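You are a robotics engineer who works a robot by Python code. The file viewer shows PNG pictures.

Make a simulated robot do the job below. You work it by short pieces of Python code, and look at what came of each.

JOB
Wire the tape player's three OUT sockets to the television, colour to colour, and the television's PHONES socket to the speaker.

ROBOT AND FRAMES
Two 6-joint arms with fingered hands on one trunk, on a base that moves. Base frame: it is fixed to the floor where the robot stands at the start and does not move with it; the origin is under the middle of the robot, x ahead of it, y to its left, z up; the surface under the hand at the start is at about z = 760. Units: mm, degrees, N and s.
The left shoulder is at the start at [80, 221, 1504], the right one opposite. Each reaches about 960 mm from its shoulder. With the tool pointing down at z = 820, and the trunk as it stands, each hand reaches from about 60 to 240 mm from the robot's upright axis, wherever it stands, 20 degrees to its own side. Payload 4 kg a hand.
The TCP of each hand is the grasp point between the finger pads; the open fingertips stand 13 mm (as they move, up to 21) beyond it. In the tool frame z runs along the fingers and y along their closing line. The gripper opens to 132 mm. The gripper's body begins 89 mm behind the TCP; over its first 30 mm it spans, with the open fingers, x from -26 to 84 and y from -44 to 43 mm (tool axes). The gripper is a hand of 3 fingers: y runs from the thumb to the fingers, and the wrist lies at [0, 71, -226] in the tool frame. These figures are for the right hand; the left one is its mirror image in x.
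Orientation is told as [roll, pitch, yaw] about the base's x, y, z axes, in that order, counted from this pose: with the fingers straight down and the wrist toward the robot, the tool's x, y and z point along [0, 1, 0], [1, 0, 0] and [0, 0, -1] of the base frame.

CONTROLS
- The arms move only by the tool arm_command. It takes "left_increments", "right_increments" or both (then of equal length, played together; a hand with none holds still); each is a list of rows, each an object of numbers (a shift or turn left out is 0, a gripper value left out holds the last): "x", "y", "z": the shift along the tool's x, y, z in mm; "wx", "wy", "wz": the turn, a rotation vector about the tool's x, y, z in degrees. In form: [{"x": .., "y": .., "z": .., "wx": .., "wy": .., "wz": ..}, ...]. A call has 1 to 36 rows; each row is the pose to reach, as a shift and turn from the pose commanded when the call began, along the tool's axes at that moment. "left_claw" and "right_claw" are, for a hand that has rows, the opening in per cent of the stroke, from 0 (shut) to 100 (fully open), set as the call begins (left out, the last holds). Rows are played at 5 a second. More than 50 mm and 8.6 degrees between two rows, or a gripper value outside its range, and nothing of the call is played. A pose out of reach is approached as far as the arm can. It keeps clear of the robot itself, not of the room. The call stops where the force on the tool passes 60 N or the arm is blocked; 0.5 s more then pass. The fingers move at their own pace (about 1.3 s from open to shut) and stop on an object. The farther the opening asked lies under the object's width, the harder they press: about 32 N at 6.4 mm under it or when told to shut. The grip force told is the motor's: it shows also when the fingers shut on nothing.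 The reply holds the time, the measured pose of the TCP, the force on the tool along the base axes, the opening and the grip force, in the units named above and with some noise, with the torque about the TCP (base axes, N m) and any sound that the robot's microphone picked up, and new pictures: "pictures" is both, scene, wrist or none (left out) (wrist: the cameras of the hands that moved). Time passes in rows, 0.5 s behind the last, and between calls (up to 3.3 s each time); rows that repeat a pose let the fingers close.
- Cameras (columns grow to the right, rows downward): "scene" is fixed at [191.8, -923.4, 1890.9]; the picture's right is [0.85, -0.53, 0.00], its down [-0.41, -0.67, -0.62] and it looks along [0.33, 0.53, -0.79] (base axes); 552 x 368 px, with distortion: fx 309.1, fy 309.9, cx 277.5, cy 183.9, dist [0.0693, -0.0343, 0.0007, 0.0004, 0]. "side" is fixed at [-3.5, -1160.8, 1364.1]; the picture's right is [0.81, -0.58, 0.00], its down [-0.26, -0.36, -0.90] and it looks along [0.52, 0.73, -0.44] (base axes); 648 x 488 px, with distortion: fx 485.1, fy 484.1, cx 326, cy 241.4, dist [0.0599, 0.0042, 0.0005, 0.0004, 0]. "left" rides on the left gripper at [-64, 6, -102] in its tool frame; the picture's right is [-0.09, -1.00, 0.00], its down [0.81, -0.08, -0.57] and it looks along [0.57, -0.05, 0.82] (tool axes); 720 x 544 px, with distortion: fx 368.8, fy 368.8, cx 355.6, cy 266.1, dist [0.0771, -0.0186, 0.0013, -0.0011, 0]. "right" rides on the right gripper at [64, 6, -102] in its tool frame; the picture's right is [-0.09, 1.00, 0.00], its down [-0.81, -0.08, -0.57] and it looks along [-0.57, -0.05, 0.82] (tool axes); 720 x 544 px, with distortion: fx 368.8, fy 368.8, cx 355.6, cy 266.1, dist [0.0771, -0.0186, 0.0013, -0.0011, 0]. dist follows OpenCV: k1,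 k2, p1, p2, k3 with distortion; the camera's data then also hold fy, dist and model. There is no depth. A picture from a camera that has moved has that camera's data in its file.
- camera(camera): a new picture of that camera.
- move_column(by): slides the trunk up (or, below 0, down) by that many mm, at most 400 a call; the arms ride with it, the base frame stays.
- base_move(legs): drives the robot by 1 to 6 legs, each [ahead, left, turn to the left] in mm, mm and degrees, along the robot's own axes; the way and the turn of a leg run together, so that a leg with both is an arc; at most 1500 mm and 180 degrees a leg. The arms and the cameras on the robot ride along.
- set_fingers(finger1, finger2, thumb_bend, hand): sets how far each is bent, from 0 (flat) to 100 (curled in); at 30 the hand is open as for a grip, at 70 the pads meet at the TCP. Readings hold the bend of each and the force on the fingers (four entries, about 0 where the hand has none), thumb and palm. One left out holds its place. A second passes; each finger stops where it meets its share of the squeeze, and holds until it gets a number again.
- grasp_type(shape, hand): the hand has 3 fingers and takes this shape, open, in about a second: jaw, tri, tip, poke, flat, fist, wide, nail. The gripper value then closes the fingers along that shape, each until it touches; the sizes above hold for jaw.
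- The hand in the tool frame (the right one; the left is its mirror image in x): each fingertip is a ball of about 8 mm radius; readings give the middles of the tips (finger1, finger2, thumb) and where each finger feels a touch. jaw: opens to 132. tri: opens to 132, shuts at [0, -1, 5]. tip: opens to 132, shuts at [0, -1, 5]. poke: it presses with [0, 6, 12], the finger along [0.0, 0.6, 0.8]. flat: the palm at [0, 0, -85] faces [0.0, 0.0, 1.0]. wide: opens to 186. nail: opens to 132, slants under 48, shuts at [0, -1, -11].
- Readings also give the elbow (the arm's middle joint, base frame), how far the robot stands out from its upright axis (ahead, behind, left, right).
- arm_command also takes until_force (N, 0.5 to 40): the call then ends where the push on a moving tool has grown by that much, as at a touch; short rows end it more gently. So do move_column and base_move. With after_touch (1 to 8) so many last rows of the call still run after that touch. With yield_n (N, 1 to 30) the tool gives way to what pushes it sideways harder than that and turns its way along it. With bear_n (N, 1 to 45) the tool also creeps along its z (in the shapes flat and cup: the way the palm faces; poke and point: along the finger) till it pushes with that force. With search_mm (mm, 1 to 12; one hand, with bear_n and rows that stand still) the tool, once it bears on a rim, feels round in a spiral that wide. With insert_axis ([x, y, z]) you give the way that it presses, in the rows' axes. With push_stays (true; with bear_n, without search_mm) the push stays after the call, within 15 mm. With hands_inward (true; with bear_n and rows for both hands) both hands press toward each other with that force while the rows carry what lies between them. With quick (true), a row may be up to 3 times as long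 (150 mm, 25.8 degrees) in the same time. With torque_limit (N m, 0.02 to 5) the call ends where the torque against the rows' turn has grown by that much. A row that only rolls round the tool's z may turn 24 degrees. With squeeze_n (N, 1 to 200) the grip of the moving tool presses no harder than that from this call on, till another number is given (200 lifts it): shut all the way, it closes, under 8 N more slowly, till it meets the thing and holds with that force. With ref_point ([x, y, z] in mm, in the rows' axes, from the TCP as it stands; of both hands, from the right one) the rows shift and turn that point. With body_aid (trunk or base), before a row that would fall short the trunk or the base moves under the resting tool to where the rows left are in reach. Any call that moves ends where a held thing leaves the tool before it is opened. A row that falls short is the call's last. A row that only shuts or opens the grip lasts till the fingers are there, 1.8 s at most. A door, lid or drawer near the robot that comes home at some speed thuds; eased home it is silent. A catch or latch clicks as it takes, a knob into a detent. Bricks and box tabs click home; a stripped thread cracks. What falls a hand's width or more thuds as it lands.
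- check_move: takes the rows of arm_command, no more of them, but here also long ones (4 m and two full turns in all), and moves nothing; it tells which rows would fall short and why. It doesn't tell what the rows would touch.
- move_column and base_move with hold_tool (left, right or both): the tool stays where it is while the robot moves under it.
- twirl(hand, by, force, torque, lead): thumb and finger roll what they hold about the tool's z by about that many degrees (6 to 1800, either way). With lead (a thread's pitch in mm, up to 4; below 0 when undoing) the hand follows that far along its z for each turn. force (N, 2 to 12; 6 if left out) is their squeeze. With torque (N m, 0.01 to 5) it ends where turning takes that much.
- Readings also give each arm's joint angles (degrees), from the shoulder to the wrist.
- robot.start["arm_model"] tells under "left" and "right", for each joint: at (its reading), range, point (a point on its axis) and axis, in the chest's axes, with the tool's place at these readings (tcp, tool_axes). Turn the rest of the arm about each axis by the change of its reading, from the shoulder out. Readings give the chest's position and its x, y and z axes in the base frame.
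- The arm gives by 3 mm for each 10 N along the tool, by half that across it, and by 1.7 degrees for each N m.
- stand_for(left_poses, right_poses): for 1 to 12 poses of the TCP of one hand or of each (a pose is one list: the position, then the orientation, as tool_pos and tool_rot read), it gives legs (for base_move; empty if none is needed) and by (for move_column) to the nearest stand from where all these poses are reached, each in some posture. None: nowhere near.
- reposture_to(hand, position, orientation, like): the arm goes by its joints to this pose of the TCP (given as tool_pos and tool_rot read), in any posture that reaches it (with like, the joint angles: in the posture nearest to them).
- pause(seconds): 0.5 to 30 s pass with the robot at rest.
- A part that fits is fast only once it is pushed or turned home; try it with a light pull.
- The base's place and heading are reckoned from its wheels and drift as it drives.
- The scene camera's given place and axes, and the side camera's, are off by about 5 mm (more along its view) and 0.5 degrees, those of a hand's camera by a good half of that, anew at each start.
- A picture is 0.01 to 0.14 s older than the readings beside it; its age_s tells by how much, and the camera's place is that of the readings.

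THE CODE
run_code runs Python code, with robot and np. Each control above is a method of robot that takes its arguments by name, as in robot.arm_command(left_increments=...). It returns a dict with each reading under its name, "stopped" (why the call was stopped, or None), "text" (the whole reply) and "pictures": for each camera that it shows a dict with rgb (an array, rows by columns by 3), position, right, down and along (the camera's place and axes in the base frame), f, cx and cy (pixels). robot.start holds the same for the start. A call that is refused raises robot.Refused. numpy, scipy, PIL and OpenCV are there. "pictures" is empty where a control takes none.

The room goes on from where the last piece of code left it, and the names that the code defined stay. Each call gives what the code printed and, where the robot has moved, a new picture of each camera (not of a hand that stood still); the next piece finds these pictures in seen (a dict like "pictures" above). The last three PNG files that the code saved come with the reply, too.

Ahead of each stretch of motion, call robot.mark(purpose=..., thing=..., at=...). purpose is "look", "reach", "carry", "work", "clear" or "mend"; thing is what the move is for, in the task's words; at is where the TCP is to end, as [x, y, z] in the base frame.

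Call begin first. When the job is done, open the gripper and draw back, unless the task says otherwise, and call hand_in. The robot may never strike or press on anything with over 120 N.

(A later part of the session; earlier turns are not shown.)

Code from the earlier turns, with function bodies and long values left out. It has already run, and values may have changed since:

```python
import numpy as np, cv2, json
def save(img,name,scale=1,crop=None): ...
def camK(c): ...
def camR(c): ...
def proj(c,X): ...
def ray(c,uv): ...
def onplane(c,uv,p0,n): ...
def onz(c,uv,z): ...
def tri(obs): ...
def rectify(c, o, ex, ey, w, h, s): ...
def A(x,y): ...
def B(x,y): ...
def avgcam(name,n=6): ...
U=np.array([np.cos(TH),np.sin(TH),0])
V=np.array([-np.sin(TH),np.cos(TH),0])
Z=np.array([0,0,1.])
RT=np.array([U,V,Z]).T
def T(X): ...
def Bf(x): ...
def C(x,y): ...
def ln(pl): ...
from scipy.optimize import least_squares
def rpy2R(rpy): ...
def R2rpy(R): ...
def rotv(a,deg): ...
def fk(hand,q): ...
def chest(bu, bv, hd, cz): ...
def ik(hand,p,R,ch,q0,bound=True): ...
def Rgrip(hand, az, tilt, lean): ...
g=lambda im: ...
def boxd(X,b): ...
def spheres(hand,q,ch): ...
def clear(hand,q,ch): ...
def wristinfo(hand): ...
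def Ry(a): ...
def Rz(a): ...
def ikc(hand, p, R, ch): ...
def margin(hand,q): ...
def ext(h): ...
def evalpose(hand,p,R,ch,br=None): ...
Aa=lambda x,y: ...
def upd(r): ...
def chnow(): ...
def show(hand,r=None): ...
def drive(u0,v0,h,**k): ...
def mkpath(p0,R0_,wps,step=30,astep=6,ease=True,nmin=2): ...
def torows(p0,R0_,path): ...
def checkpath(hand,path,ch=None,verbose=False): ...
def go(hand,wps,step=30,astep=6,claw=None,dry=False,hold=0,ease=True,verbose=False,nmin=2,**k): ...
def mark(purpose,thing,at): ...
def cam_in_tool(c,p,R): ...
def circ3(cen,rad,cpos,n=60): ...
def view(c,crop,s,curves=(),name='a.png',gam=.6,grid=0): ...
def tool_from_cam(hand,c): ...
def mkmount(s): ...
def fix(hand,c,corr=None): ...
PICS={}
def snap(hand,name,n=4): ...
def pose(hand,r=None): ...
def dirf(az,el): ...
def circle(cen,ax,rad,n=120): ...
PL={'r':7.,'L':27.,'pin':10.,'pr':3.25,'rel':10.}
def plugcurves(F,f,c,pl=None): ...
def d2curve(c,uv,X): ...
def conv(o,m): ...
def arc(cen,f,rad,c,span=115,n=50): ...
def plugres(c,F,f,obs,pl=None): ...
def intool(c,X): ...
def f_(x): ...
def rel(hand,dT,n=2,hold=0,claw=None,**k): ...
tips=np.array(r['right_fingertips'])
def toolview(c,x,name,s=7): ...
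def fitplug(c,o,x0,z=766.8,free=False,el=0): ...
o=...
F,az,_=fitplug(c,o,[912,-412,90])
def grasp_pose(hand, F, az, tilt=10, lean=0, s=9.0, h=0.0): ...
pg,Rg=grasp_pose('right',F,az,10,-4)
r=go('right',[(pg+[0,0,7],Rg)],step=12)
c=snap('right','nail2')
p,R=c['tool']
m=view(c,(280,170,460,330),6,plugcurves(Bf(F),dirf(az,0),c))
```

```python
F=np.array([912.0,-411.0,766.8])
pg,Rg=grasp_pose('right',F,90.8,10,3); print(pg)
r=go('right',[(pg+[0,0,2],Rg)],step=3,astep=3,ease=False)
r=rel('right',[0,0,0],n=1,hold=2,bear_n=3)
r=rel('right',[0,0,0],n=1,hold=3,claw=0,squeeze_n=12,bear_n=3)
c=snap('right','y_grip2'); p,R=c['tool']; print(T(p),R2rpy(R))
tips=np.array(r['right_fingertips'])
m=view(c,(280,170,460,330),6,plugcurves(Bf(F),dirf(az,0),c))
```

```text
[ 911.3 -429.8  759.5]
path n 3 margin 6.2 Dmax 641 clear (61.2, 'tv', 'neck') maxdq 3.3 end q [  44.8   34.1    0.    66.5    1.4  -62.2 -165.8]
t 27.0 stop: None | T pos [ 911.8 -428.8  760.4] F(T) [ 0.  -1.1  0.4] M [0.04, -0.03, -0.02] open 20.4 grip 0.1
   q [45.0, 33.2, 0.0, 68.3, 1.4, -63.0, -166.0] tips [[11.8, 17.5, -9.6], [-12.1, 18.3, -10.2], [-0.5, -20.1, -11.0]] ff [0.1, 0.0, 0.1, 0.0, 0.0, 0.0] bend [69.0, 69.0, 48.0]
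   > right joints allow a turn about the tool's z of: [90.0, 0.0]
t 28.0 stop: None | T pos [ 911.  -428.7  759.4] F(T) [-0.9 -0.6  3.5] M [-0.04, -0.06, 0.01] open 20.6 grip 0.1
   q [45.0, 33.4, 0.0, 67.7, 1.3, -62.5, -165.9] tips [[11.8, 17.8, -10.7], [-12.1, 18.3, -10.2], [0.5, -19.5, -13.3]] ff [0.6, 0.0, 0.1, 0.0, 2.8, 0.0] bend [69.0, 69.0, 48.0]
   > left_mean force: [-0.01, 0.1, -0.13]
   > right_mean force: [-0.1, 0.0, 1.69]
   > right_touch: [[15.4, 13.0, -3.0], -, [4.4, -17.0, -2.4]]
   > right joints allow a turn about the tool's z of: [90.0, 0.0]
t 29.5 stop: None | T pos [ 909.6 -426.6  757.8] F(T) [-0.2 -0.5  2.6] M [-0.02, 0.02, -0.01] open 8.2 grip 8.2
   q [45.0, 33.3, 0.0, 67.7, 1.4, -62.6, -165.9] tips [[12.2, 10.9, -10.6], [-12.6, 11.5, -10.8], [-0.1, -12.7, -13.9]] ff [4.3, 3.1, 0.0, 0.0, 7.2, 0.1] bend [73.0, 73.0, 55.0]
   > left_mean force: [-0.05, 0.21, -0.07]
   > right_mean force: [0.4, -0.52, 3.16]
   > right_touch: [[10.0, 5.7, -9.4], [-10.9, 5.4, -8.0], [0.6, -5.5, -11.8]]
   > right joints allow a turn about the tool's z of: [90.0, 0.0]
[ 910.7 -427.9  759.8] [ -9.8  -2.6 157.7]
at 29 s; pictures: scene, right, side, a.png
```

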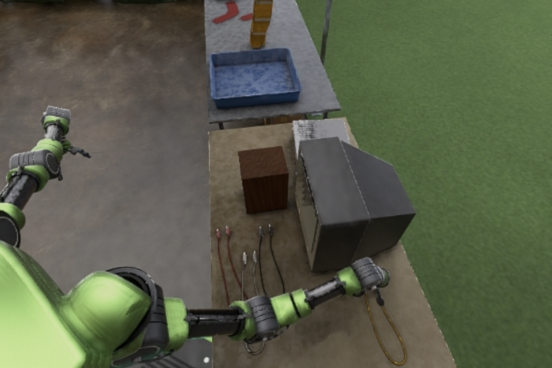

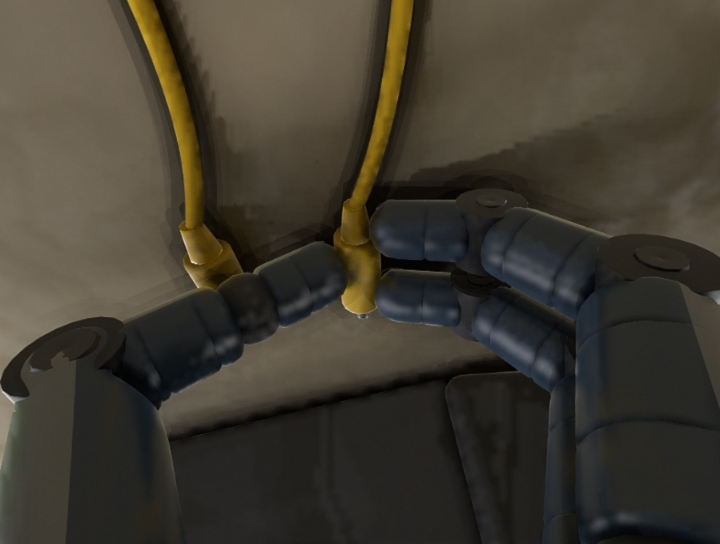

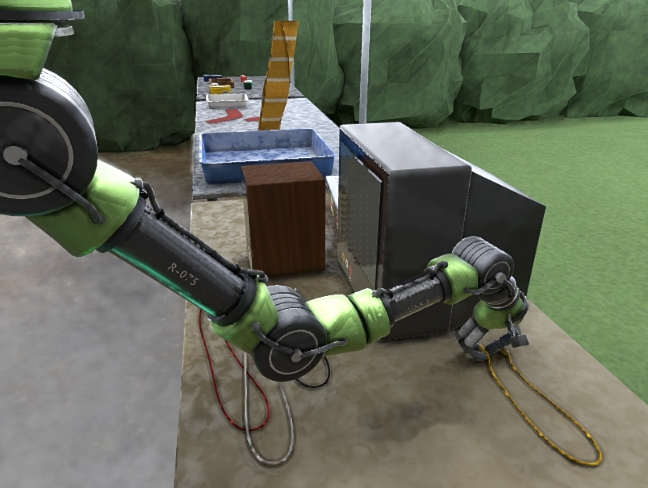

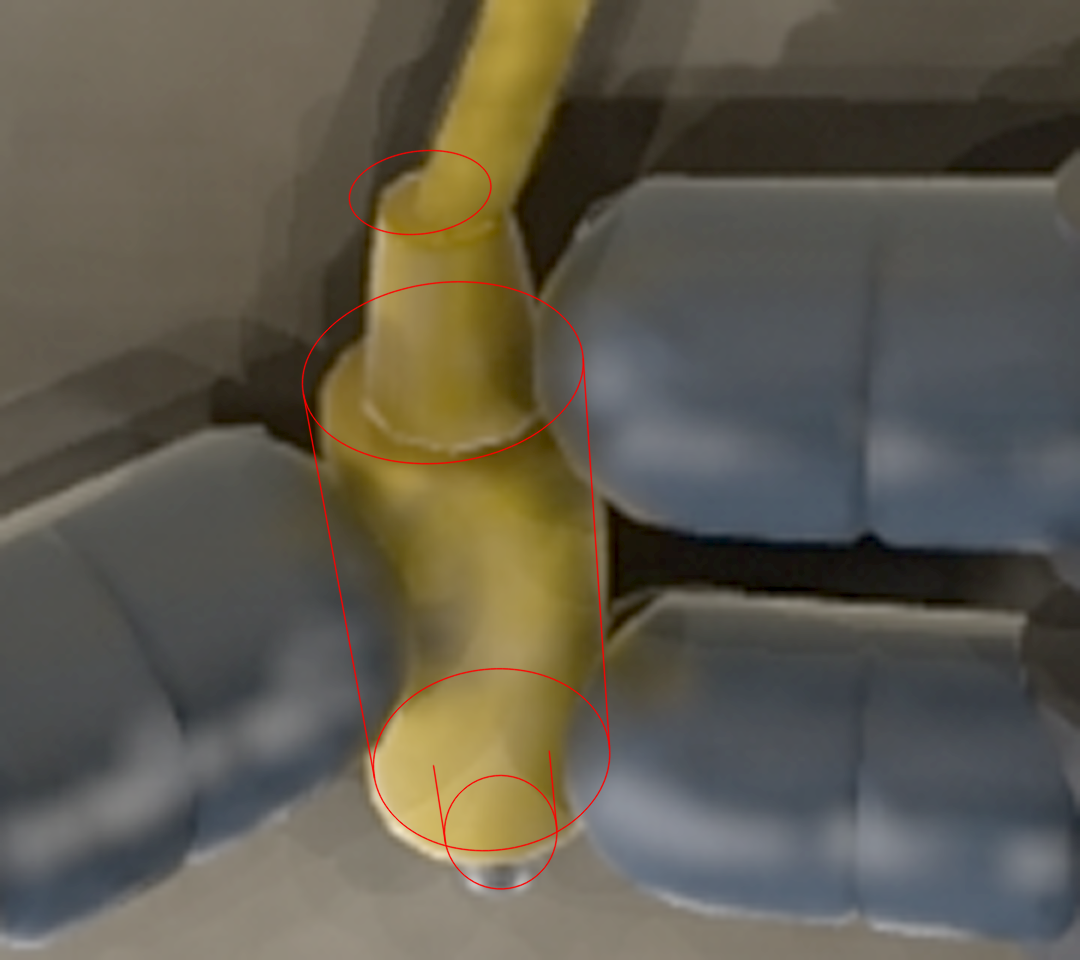

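```python
mark('carry','yellow plug to the television',[705,-54,792])
r=rel('right',[0,0,32],n=4,squeeze_n=20)
c=snap('right','y_lift'); p,R=c['tool']; print(T(p),R2rpy(R))
m=view(c,(280,170,460,330),6)
```

```text
t 30.9 stop: None | T pos [ 909.7 -427.9  790.2] F(T) [ 0.5 -0.7 -0.1] M [0.0, -0.01, 0.0] open 6.5 grip 13.7
   q [44.9, 33.9, 0.0, 72.2, 1.3, -67.6, -165.7] tips [[12.2, 10.9, -10.6], [-12.6, 11.5, -10.8], [0.6, -10.8, -13.9]] ff [6.2, 5.2, 0.0, 0.0, 10.2, 0.0] bend [73.0, 73.0, 56.0]
   > right_touch: [[8.4, 6.8, -8.3], [-8.4, 5.8, -5.5], [0.4, -4.5, -9.9]]
   > right joints allow a turn about the tool's z of: [100.0, 0.0]
[ 910.2 -427.5  791.1] [ -9.8  -2.8 157.7]
at 31 s; pictures: scene, right, side, a.png
```

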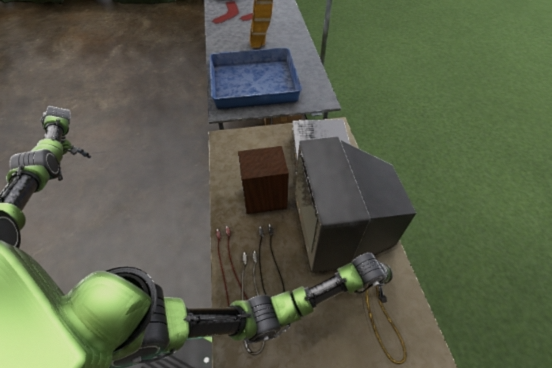

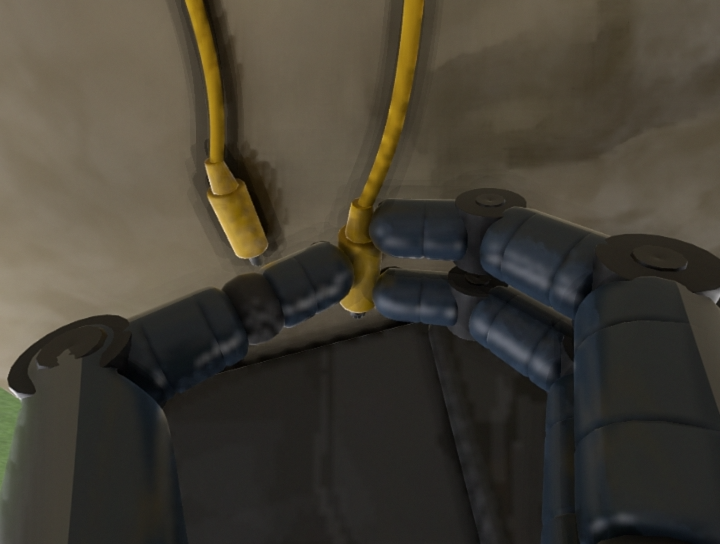

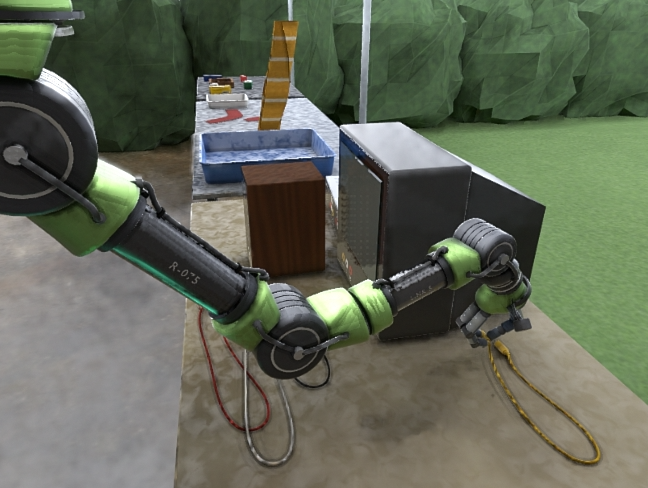

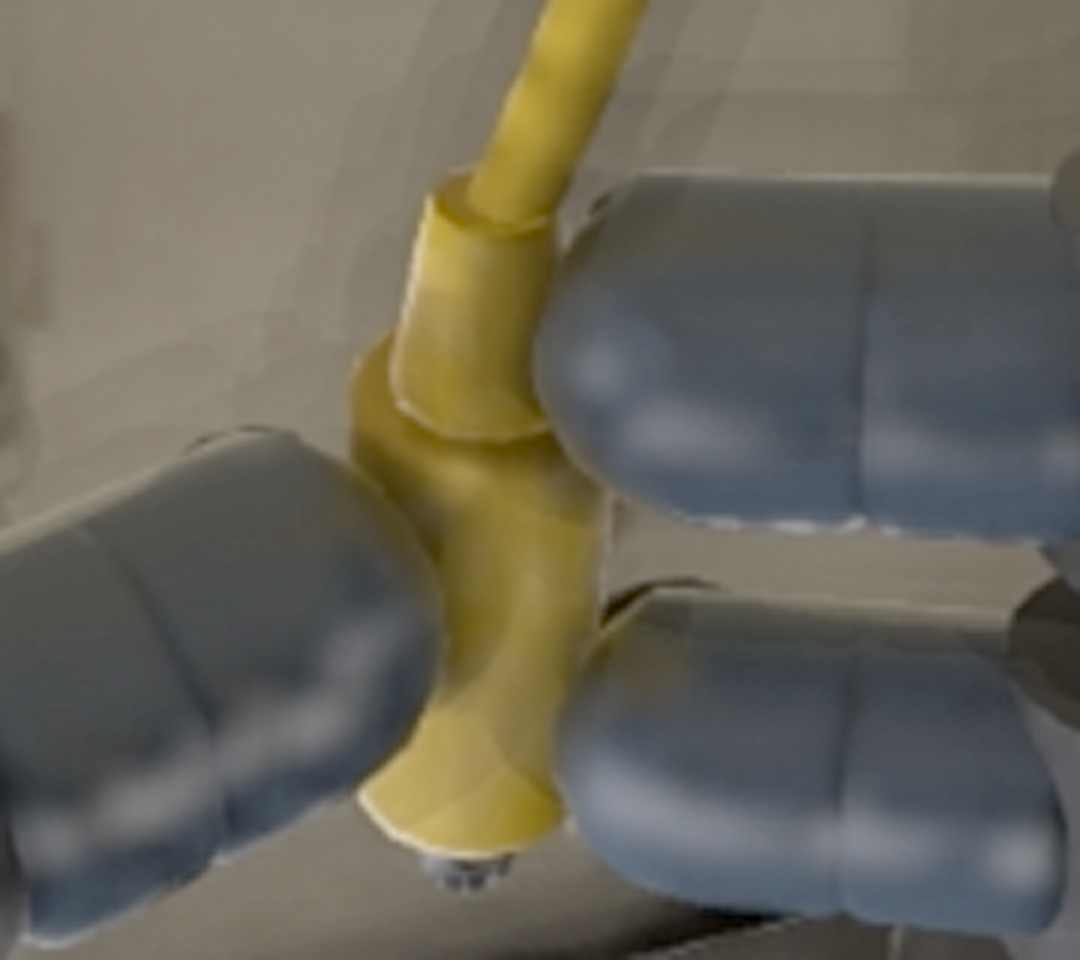

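```python
def inhand(c,o,x0=None,prior=None,quiet=False):
    # returns plug front point and axis in the tool frame
    p,R=c['tool']; sx=1 if c['hand']=='right' else -1
    def Ff(x):
        f=np.array([-sx*np.cos(np.radians(x[3]))*np.cos(np.radians(x[4])),np.sin(np.radians(x[3]))*np.cos(np.radians(x[4])),np.sin(np.radians(x[4]))]); return x[:3],f
    def fun(x):
        F,f=Ff(x); r=plugres(c,p+R@F,R@f,o)
        if prior is not None:
            zc=F[2]-f[2]*F[0]/f[0]; r=np.r_[r,(zc-prior[0])/prior[1]*.4,(x[4]-prior[2])/prior[3]*.4]
        return r
    s=least_squares(fun,x0 or [-sx*19,0,-4,-3,10]); F,f=Ff(s.x)
    cov=np.linalg.inv(s.jac.T@s.jac)*.16
    if not quiet: print('in hand F',F,'yaw %.1f pitch %.1f'%(s.x[3],s.x[4]),'zc %.1f'%(F[2]-f[2]*F[0]/f[0]),'sd',np.sqrt(np.diag(cov)),'maxres %.2f'%np.abs(s.fun).max(),'tip',F+f*10)
    return F,f
o=conv({'S':[(351,410),(611,510),(604,590)],'F':[(362,800),(390,836),(440,856),(500,855),(555,830)],'B':[(375,432),(430,452),(490,455)],'E':[(440,215),(475,233),(520,235),(550,220)],'T':[(467,893)]},m)
inhand(c,o); Fh,fh=inhand(c,o,prior=(-7.5,1.5,10,3))
view(c,(280,170,460,330),6,plugcurves(p+R@Fh,R@fh,c))
view(c,(0,150,720,544),1.6,name='b.png',gam=.45)
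```

```text
in hand F [-19.   -2.5  -3.3] yaw -6.9 pitch 8.3 zc -6.1 sd [0.5 0.1 0.5 0.2 0.5] maxres 1.17 tip [-28.8  -3.7  -1.8]
in hand F [-18.8  -2.5  -3.5] yaw -6.9 pitch 8.5 zc -6.3 sd [0.5 0.1 0.5 0.2 0.5] maxres 1.22 tip [-28.6  -3.7  -2. ]
at 31 s; pictures: a.png, b.png
```

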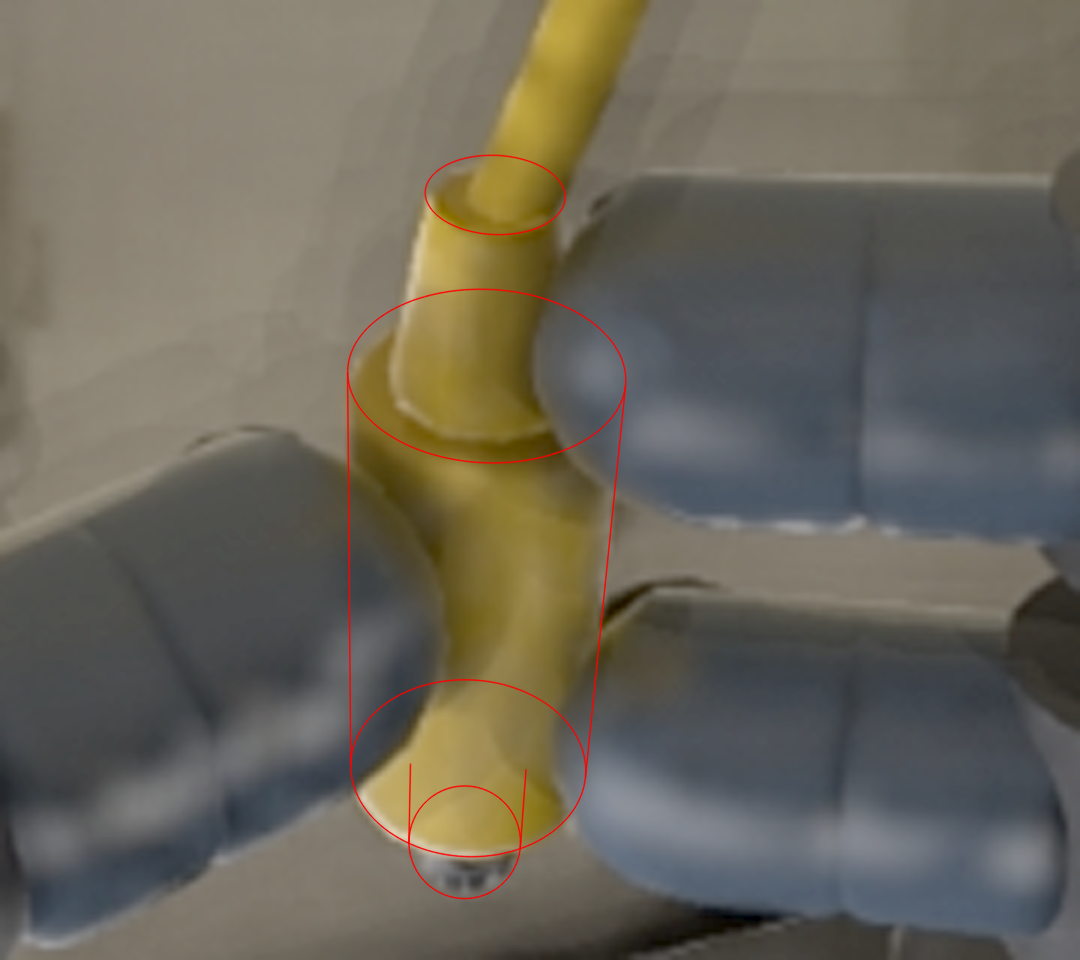

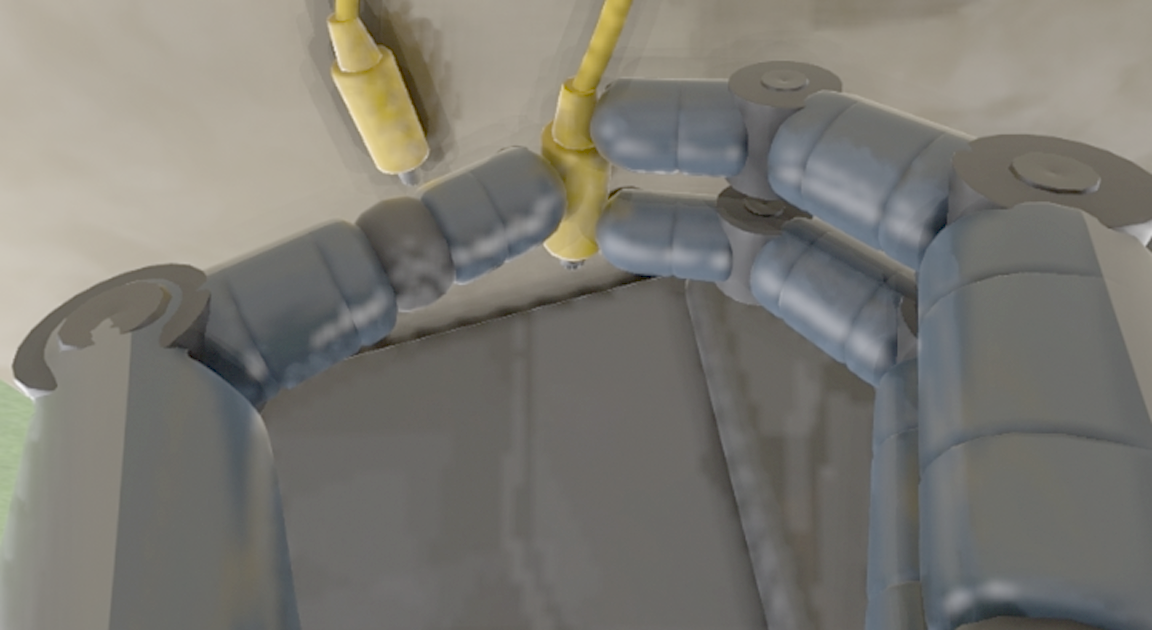

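```python
def spheres(hand,q,ch):
    p,R,pts=fk(hand,q); cp,cR=ch
    w=lambda x:T(cR@x+cp)
    sh,el,wr=w(pts[1]),w(pts[3]),w(pts[5]); p=w(p); R=RT.T@cR@R
    S_=[]
    for t in np.linspace(0,1,8): S_.append((sh+(el-sh)*t,65,'upper'))
    for t in np.linspace(0.15,.85,8): S_.append((el+(wr-el)*t,50 if t<.4 else 40,'fore'))
    S_.append((wr,48,'wrist'))
    s=1 if hand=='right' else -1
    L=[([0,35,-183],33,'cuff'),([0,10,-150],32,'neck'),([0,17,-112],28,'body'),([0,-17,-112],28,'body'),([s*68,6,-105],18,'cam'),([0,-60,-42],13,'thumbknuckle'),([0,-35,-24],10,'thumbdip'),([0,-45,-68],12,'thumbprox')]
    for x in (12,-12): L+=[([x,58,-40],12,'knuckle'),([x,36,-15],10,'dip'),([x,44,-68],12,'prox')]
    for loc,r,n in L: S_.append((p+R@np.array(loc),r,n))
    return S_
OFF=np.array([-4,-19,0.])
wps=[([860,-450,830],Rgrip('right',80,10,0)),([720,-460,840],Rgrip('right',55,10,0)),([640,-360,835],Rgrip('right',25,10,8)),([640,-165,805],Rgrip('right',7,10,20))]
go('right',wps,step=26,astep=5,dry=True,verbose=True)
```

```text
0 [ 901.4 -431.8  800.6] [  44.5   32.5    0.    75.6   -0.5  -69.1 -163.3] 613 (44.3, 'table', 'dip')
1 [ 883.1 -440.1  818.1] [  44.4   29.2    0.    84.    -3.4  -73.2 -159.4] 584 (61.3, 'table', 'dip')
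2 [ 863.7 -448.4  829.1] [  44.1   25.9    0.    91.1   -6.4  -76.4 -155.8] 557 (70.6, 'tv', 'knuckle')
3 [ 841.4 -456.3  832.6] [  43.8   22.5    0.    97.    -9.5  -79.3 -152. ] 532 (74.3, 'tv', 'knuckle')
4 [ 813.9 -462.3  835.4] [  43.    18.8    0.   103.2  -12.8  -82.6 -148. ] 505 (76.1, 'tv', 'knuckle')
5 [ 784.6 -465.8  837.5] [  41.7   15.1    0.   109.2  -16.3  -86.  -143.9] 478 (73.0, 'table', 'upper')
6 [ 756.5 -466.7  838.9] [  40.    11.6    0.   114.3  -20.   -89.2 -139.6] 453 (65.7, 'table', 'upper')
7 [ 733.1 -464.3  839.8] [  37.9    9.     0.   118.   -23.9  -92.2 -135.1] 435 (60.9, 'table', 'upper')
8 [ 717.4 -458.5  840. ] [  35.6    7.7    0.   119.8  -27.5  -95.1 -130.3] 426 (58.8, 'table', 'upper')
9 [ 704.1 -448.8  839.8] [  33.4    7.2    0.   120.7  -30.2  -98.8 -125.3] 422 (58.1, 'table', 'upper')
10 [ 690.3 -435.8  839.3] [  30.6    7.     0.   121.2  -32.7 -102.7 -119.9] 419 (57.7, 'table', 'upper')
11 [ 676.6 -420.1  838.5] [  27.6    7.     0.   121.3  -35.1 -106.8 -114.3] 419 (57.7, 'table', 'upper')
12 [ 663.6 -402.5  837.6] [  24.5    7.3    0.   120.9  -37.1 -111.  -108.5] 420 (58.2, 'table', 'upper')
13 [ 651.8 -383.7  836.5] [  21.4    8.     0.   120.1  -38.5 -115.2 -102.6] 425 (59.2, 'table', 'upper')
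14 [ 642.  -364.4  835.3] [  18.5    9.     0.   118.7  -39.3 -119.2  -96.5] 432 (60.8, 'table', 'upper')
15 [ 634.5 -344.9  833.8] [  16.2    9.9    0.   117.4  -38.8 -121.7  -91.5] 438 (62.3, 'table', 'upper')
16 [ 629.3 -323.8  831.5] [  14.1   10.9    0.   115.6  -37.6 -123.3  -86.5] 447 (64.3, 'table', 'upper')
17 [ 626.2 -301.2  828.5] [  12.1   12.4    0.   113.2  -36.1 -124.5  -81.1] 459 (67.1, 'table', 'upper')
18 [ 625.3 -277.2  824.8] [  10.3   14.1    0.   110.1  -34.1 -125.2  -75.6] 473 (69.5, 'table', 'thumbdip')
19 [ 626.2 -251.8  820.6] [   8.7   16.2    0.   106.4  -31.9 -125.3  -69.9] 491 (64.3, 'table', 'thumbdip')
20 [ 628.9 -225.1  815.9] [   7.3   18.6    0.   102.1  -29.4 -124.9  -64.1] 510 (58.5, 'table', 'thumbdip')
21 [ 633.4 -197.1  810.9] [   6.    21.3    0.    97.   -26.7 -123.9  -58.3] 532 (52.4, 'table', 'thumbdip')
22 [ 637.7 -175.4  806.9] [   5.1   23.6    0.    92.7  -24.7 -122.7  -54. ] 550 (47.6, 'table', 'thumbdip')
23 [ 640. -165.  805.] [   4.7   24.8    0.    90.6  -23.8 -122.   -52. ] 559 (45.3, 'table', 'thumbdip')
path n 24 margin -10.3 Dmax 613 clear (44.3, 'table', 'dip') maxdq 8.4 end q [   4.7   24.8    0.    90.6  -23.8 -122.   -52. ]
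at 31 s; pictures: none, as the robot has not moved
```

```python
cp,cR=chnow()
tests=[([720,-460,860],Rgrip('right',55,10,0)),([655,-380,850],Rgrip('right',35,10,10)),([640,-260,825],Rgrip('right',18,10,20)),([650,-160,805],Rgrip('right',7,10,28)),([685,-56,787],Rgrip('right',7,9,30)),([705,-56,787],Rgrip('right',7,9,30)),([705,-56,787],Rgrip('right',7,9,40)),([705,-56,787],Rgrip('right',7,9,20))]
for dz in (50,80,110):
    print(dz)
    for p_,R_ in tests:
        ch=(cp+[0,0,dz],cR); s,D=ikc('right',Bf(p_),R_,ch); print('  ',p_,s[0] if s else None,round(D),clear('right',s[0],(ch[0]-Bf(OFF),cR)) if s else None)
```

```text
50
   [720, -460, 860] [  36.     5.6    0.   116.8  -26.9  -89.9 -129. ] 441 (73.5, 'tv', 'knuckle')
   [655, -380, 850] [  23.7    5.8    0.   116.4  -31.7 -108.7 -102.1] 443 (64.4, 'tv', 'body')
   [640, -260, 825] [  13.3   12.8    0.   103.   -24.2 -115.2  -70.6] 506 (54.7, 'tv', 'thumbknuckle')
   [650, -160, 805] [   7.9   20.8    0.    87.5  -15.4 -109.9  -48.1] 571 (39.5, 'table', 'thumbdip')
   [685, -56, 787] [  4.6  38.    0.   56.2 -12.4 -96.3 -41.4] 668 (-30.5, 'spk', 'knuckle')
   [705, -56, 787] [  6.1  40.9   0.   51.  -12.4 -93.8 -42.3] 680 (-11.7, 'spk', 'prox')
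   [705, -56, 787] [  8.8  35.3   0.   58.9  -4.8 -89.1 -44. ] 662 (-9.2, 'spk', 'knuckle')
   [705, -56, 787] [  3.4  48.7   0.   37.4 -19.3 -95.7 -40. ] 703 (-19.7, 'spk', 'wrist')
80
   [720, -460, 860] [  35.9    3.7    0.   113.7  -27.   -85.4 -126.7] 456 (73.5, 'tv', 'knuckle')
   [655, -380, 850] [  23.7    3.9    0.   113.2  -30.9 -104.4  -99.4] 459 (64.4, 'tv', 'body')
   [640, -260, 825] [  13.3   11.4    0.    99.6  -23.4 -110.8  -68.5] 521 (54.7, 'tv', 'thumbknuckle')
   [650, -160, 805] [   7.9   20.     0.    83.6  -15.  -105.4  -46.8] 585 (39.5, 'table', 'thumbdip')
   [685, -56, 787] [  4.6  38.6   0.   50.1 -12.3 -91.  -40.2] 682 (-30.5, 'spk', 'knuckle')
   [705, -56, 787] [  6.1  41.9   0.   44.2 -12.3 -88.1 -41.1] 693 (-11.7, 'spk', 'prox')
   [705, -56, 787] [  8.8  35.8   0.   52.9  -4.8 -83.7 -43.6] 676 (-9.2, 'spk', 'knuckle')
   [705, -56, 787] [  3.4  52.1   0.   25.7 -19.2 -87.8 -37.3] 716 (-19.7, 'spk', 'wrist')
110
   [720, -460, 860] [  35.9    2.2    0.   110.1  -27.3  -81.  -124.4] 473 (73.4, 'tv', 'knuckle')
   [655, -380, 850] [  23.7    2.5    0.   109.7  -30.3 -100.1  -96.8] 476 (64.4, 'tv', 'body')
   [640, -260, 825] [  13.3   10.5    0.    95.8  -22.8 -106.4  -66.5] 537 (54.7, 'tv', 'thumbknuckle')
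   [650, -160, 805] [   7.9   19.6    0.    79.2  -14.7 -100.8  -45.6] 601 (39.5, 'table', 'thumbdip')
   [685, -56, 787] [  4.6  40.1   0.   42.3 -12.3 -84.9 -38.9] 696 (-30.5, 'spk', 'knuckle')
   [705, -56, 787] [  6.1  44.3   0.   34.7 -12.5 -81.1 -39.5] 707 (-11.7, 'spk', 'prox')
   [705, -56, 787] [  8.8  37.2   0.   45.4  -4.9 -77.6 -43. ] 691 (-9.2, 'spk', 'knuckle')
   [705, -56, 787] None 729 None
at 31 s; pictures: none, as the robot has not moved
```

```python
r=upd(robot.move_column(by=70)); show('right')
wps=[([850,-452,865],Rgrip('right',78,10,0)),([720,-460,860],Rgrip('right',55,10,2)),([655,-380,850],Rgrip('right',35,10,11)),([640,-260,825],Rgrip('right',18,10,21)),([645,-150,805],Rgrip('right',7,9,28))]
r=go('right',wps,step=24,astep=5)
```

```text
t 32.4 stop: None | T pos [ 911.1 -427.7  861.8] F(T) [ 0.4  0.2 -0.5] M [0.0, 0.04, 0.01] open 6.2 grip 13.7
   q [45.0, 34.0, 0.0, 72.0, 1.3, -67.6, -165.8] tips [[12.2, 10.9, -10.6], [-11.6, 10.7, -11.1], [-0.7, -11.8, -12.7]] ff [6.2, 5.5, 0.1, 0.0, 10.8, 0.0] bend [73.0, 73.0, 56.0]
   > right_touch: [[8.3, 5.8, -8.1], [-7.4, 5.0, -4.8], [0.1, -5.9, -9.6]]
path n 25 margin 3.1 Dmax 615 clear (39.5, 'table', 'thumbdip') maxdq 7.5 end q [   7.2   21.2    0.    83.6  -14.5 -107.3  -47. ]
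t 38.6 stop: None | T pos [ 643.2 -151.   806.1] F(T) [-0.2  0.6 -0.3] M [0.01, -0.01, 0.01] open 6.2 grip 13.7
   q [7.3, 20.6, 0.0, 84.9, -14.2, -107.8, -47.3] tips [[12.2, 10.9, -10.6], [-11.6, 10.7, -11.1], [0.2, -12.8, -12.6]] ff [6.3, 6.0, 0.0, 0.0, 11.9, 0.0] bend [73.0, 73.0, 56.0]
   > right_touch: [[8.3, 4.8, -5.5], [-7.2, 5.1, -4.3], [-0.3, -5.8, -9.5]]
   > right joints allow a turn about the tool's z of: [20.0, -120.0]
at 39 s; pictures: scene, right, left, side
```

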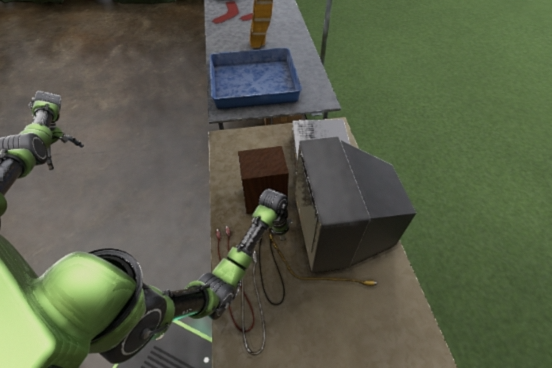

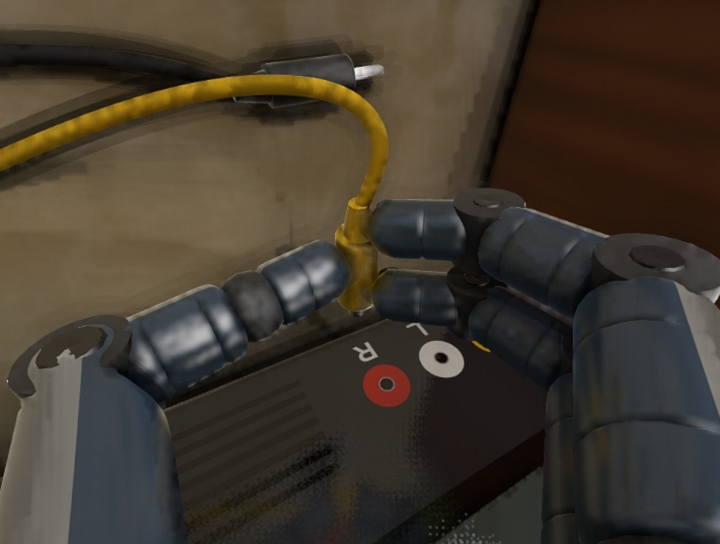

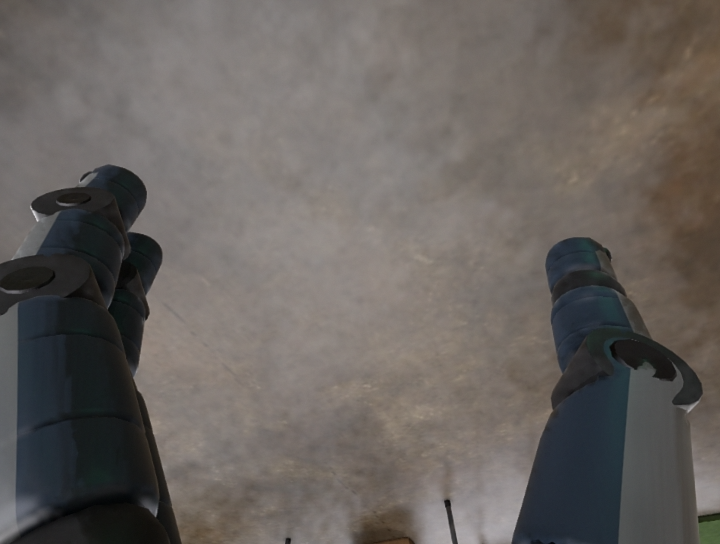

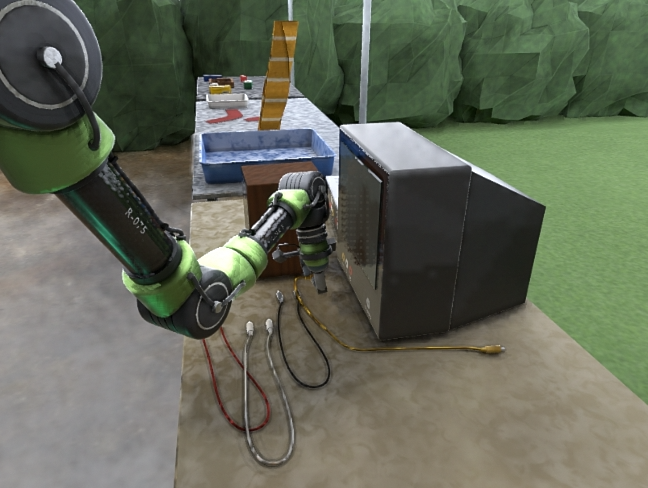

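```python
c=snap('right','tv1',6); p,R=c['tool']; print(T(p),R2rpy(R))
m=view(c,(320,290,520,430),6,gam=.5)
m2=view(c,(150,0,600,450),2.6,name='b.png',gam=.45)
m3=view(c,(280,170,460,330),6,name='c.png')
```

```text
[ 643.5 -150.7  806.1] [ -8.8 -28.2  74. ]
at 39 s; pictures: a.png, b.png, c.png
```

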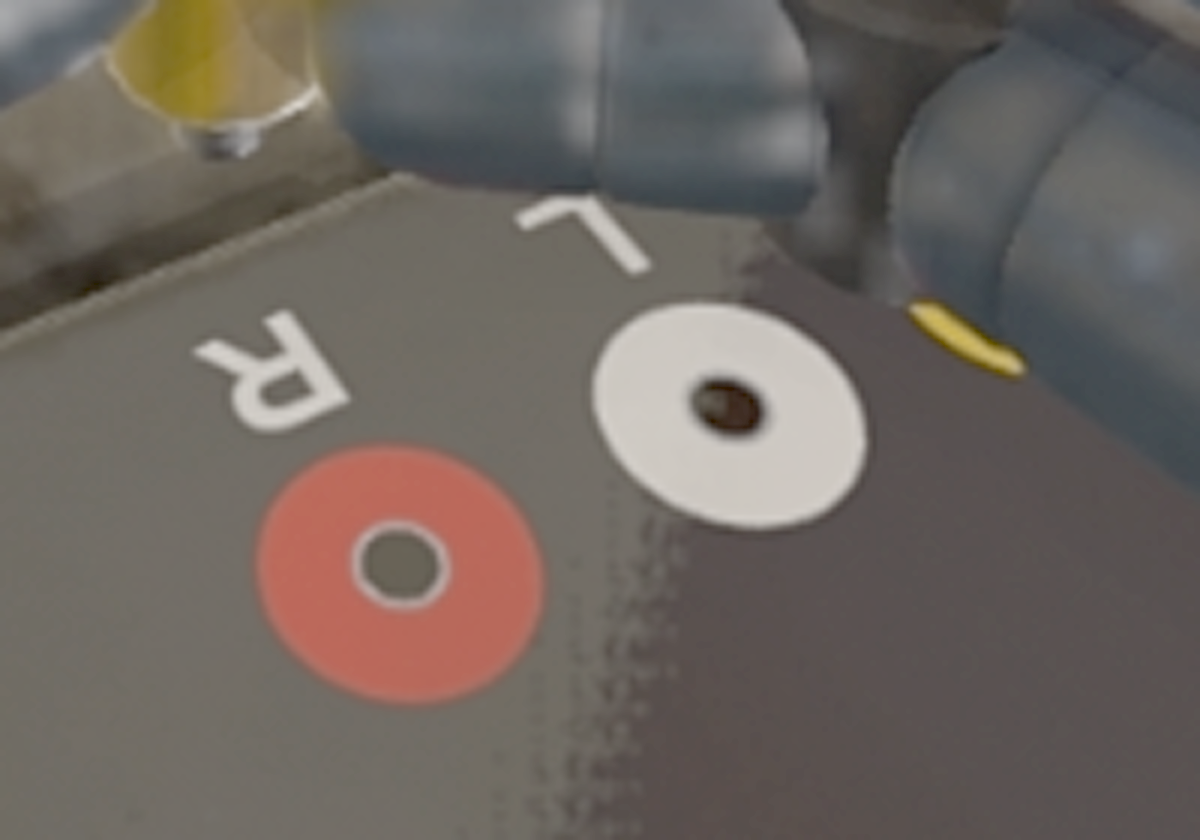

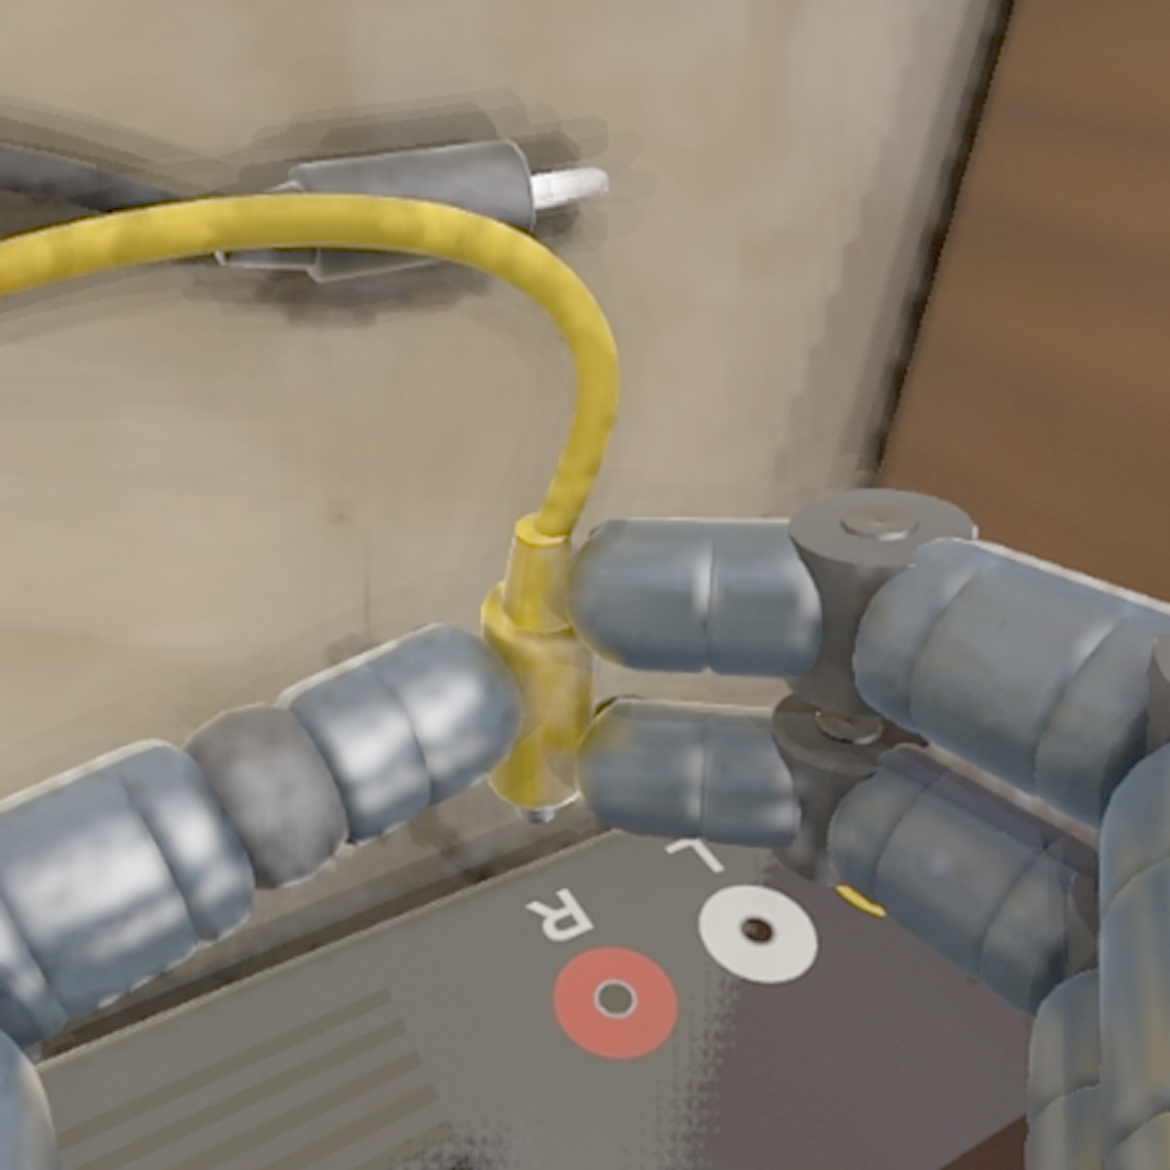

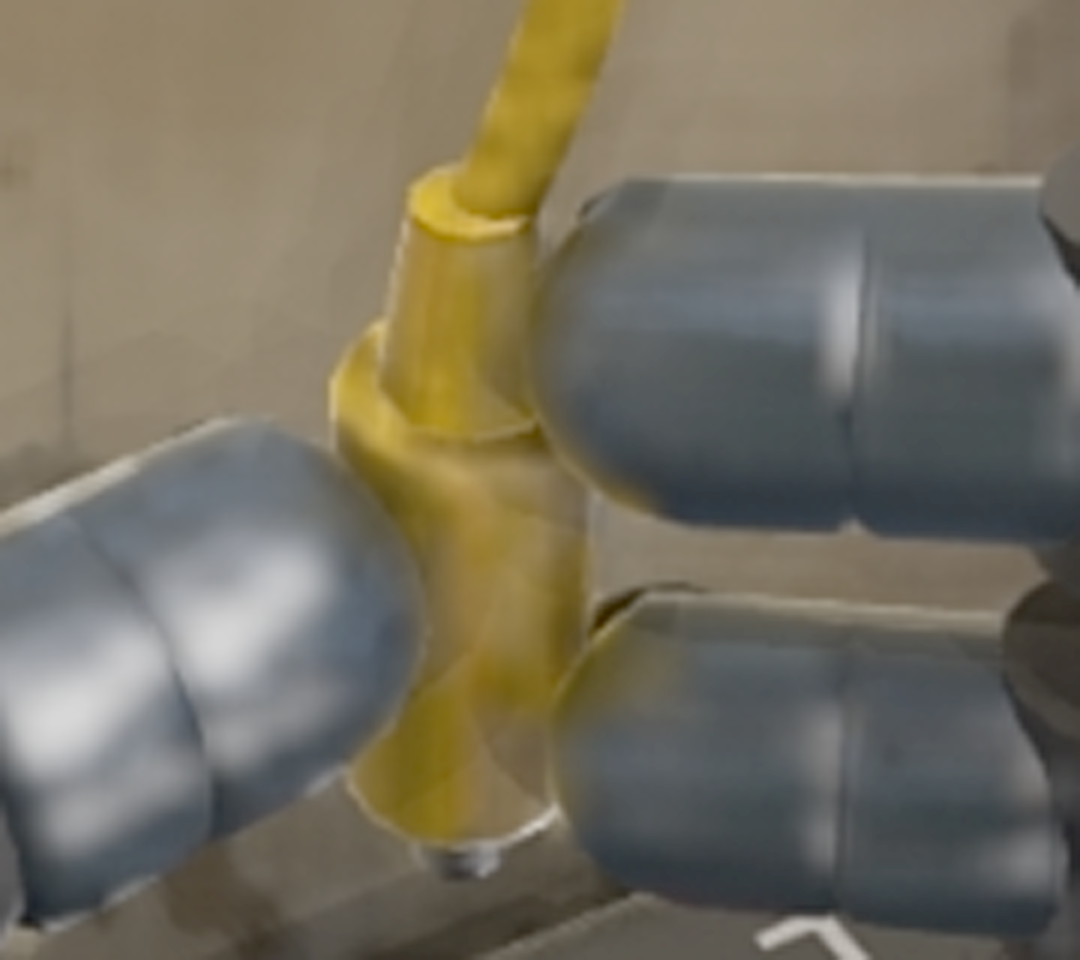

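```python
e=T(onz(c,[m2(40,1068),m2(300,964),m(0,343),m(395,176)],760.3)); print('tv bottom edge',e)
pf=np.polyfit(e[:,1],e[:,0],1); print(np.degrees(np.arctan(pf[0])),pf)
print('spk edge',T(onz(c,[m2(1016,0),m2(950,240),m2(882,475)],760.3)))
n=dirf(-np.degrees(np.arctan(pf[0])),0); p0=Bf([pf[1],0,0])
for nm,q in (('red',m(402,565)),('white',m(728,406)),('yedge',m(965,345))): print(nm,T(onplane(c,q,p0,n)))
print('ring',T(onplane(c,[m(256,560),m(545,585),m(400,443),m(410,706)],p0,n)))
print('hole',T(onplane(c,[m(360,562),m(443,568),m(400,528),m(403,601)],p0,n)))
im=rectify(c,Bf([pf[1]-100*pf[0],-20,840]),-V,-Z,160,90,7); save(g(im),'a.png')
o=conv({'S':[(331,400),(590,510),(585,610)],'F':[(350,785),(380,823),(430,845),(490,843),(545,818)],'B':[(375,432),(430,450),(490,453)],'E':[(418,215),(455,238),(495,238),(530,223)],'T':[(460,882)]},m3)
Fh,fh=inhand(c,o,prior=(-7,1.5,10,3))
print('black plug',T(onz(c,[m2(530,190),m2(608,180),m2(305,222)],766.8)))
```

```text
tv bottom edge [[ 747.6 -230.7  760.3]
 [ 750.3 -181.7  760.3]
 [ 750.1 -149.1  760.3]
 [ 750.3 -103.6  760.3]]
1.119107620586155 [  0.  752.8]
spk edge [[590.8 -44.1 760.3]
 [624.4 -43.1 760.3]
 [670.  -43.1 760.3]]
red [[ 750.3 -127.5  799. ]]
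white [[751.  -90.5 799.1]]
yedge [[751.5 -65.  804. ]]
ring [[ 750.1 -138.8  792.6]
 [ 750.5 -117.3  806.6]
 [ 750.4 -120.8  788.2]
 [ 750.2 -134.1  810.5]]
hole [[ 750.2 -130.7  797.1]
 [ 750.4 -124.4  801. ]
 [ 750.3 -125.7  795.8]
 [ 750.3 -129.4  802.1]]
in hand F [-20.1  -3.3  -1. ] yaw -6.6 pitch 8.4 zc -4.0 sd [0.5 0.1 0.5 0.2 0.5] maxres 0.80 tip [-29.9  -4.4   0.4]
black plug [[ 605.5 -132.1  766.8]
 [ 605.5 -120.3  766.8]
 [ 606.  -161.9  766.8]]
at 39 s; pictures: a.png
```

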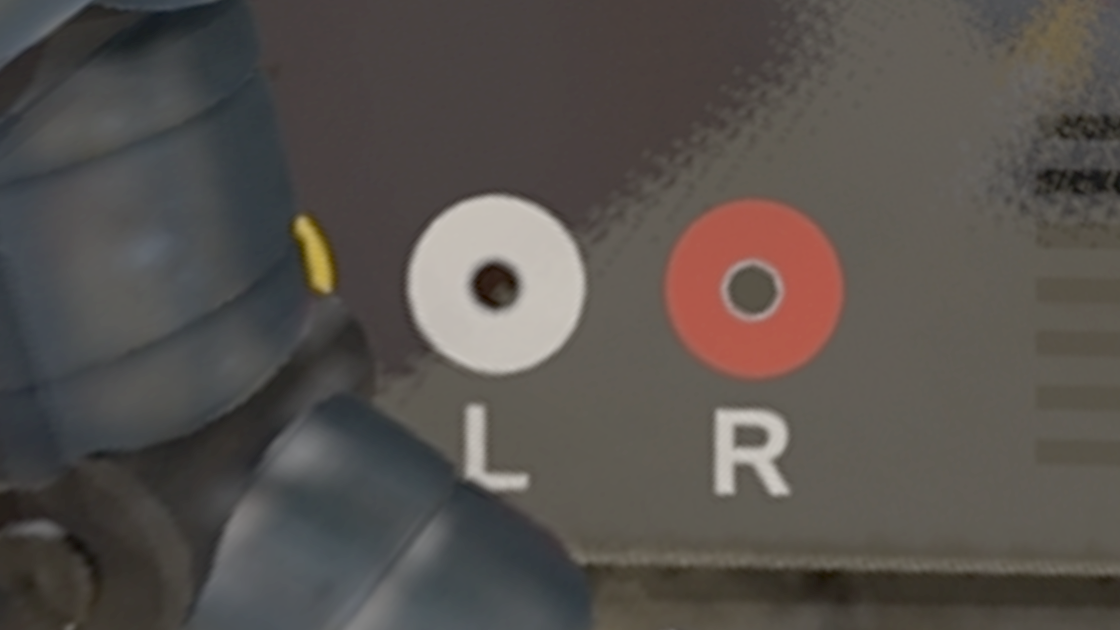

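```python
sd3=avgcam('side'); sc3=avgcam('scene')
def plan_fixed(c,off,name,u0=1000,v0=0,w=600,h=560,s=2,z=765):
    im=g(rectify(c,Bf([u0-off[0],v0-off[1],z]),-V,-U,w,h,s))
    for x in range(int(np.ceil((u0-h)/50))*50,u0+1,50):
        cv2.line(im,(0,int((u0-x)*s)),(int(w*s),int((u0-x)*s)),(255,255,255),1); cv2.putText(im,str(x),(2,int((u0-x)*s)),0,.45,(255,0,0))
    for y in range(int(np.ceil((v0-w)/50))*50,v0+1,50):
        cv2.line(im,(int((v0-y)*s),0),(int((v0-y)*s),int(h*s)),(255,255,255),1); cv2.putText(im,str(y),(int((v0-y)*s),12),0,.45,(255,0,0))
    save(im,name)
plan_fixed(sd3,(9.7,-14),'a.png'); plan_fixed(sc3,(-2.3,-18.7),'b.png')
```

```text
at 39 s; pictures: a.png, b.png
```

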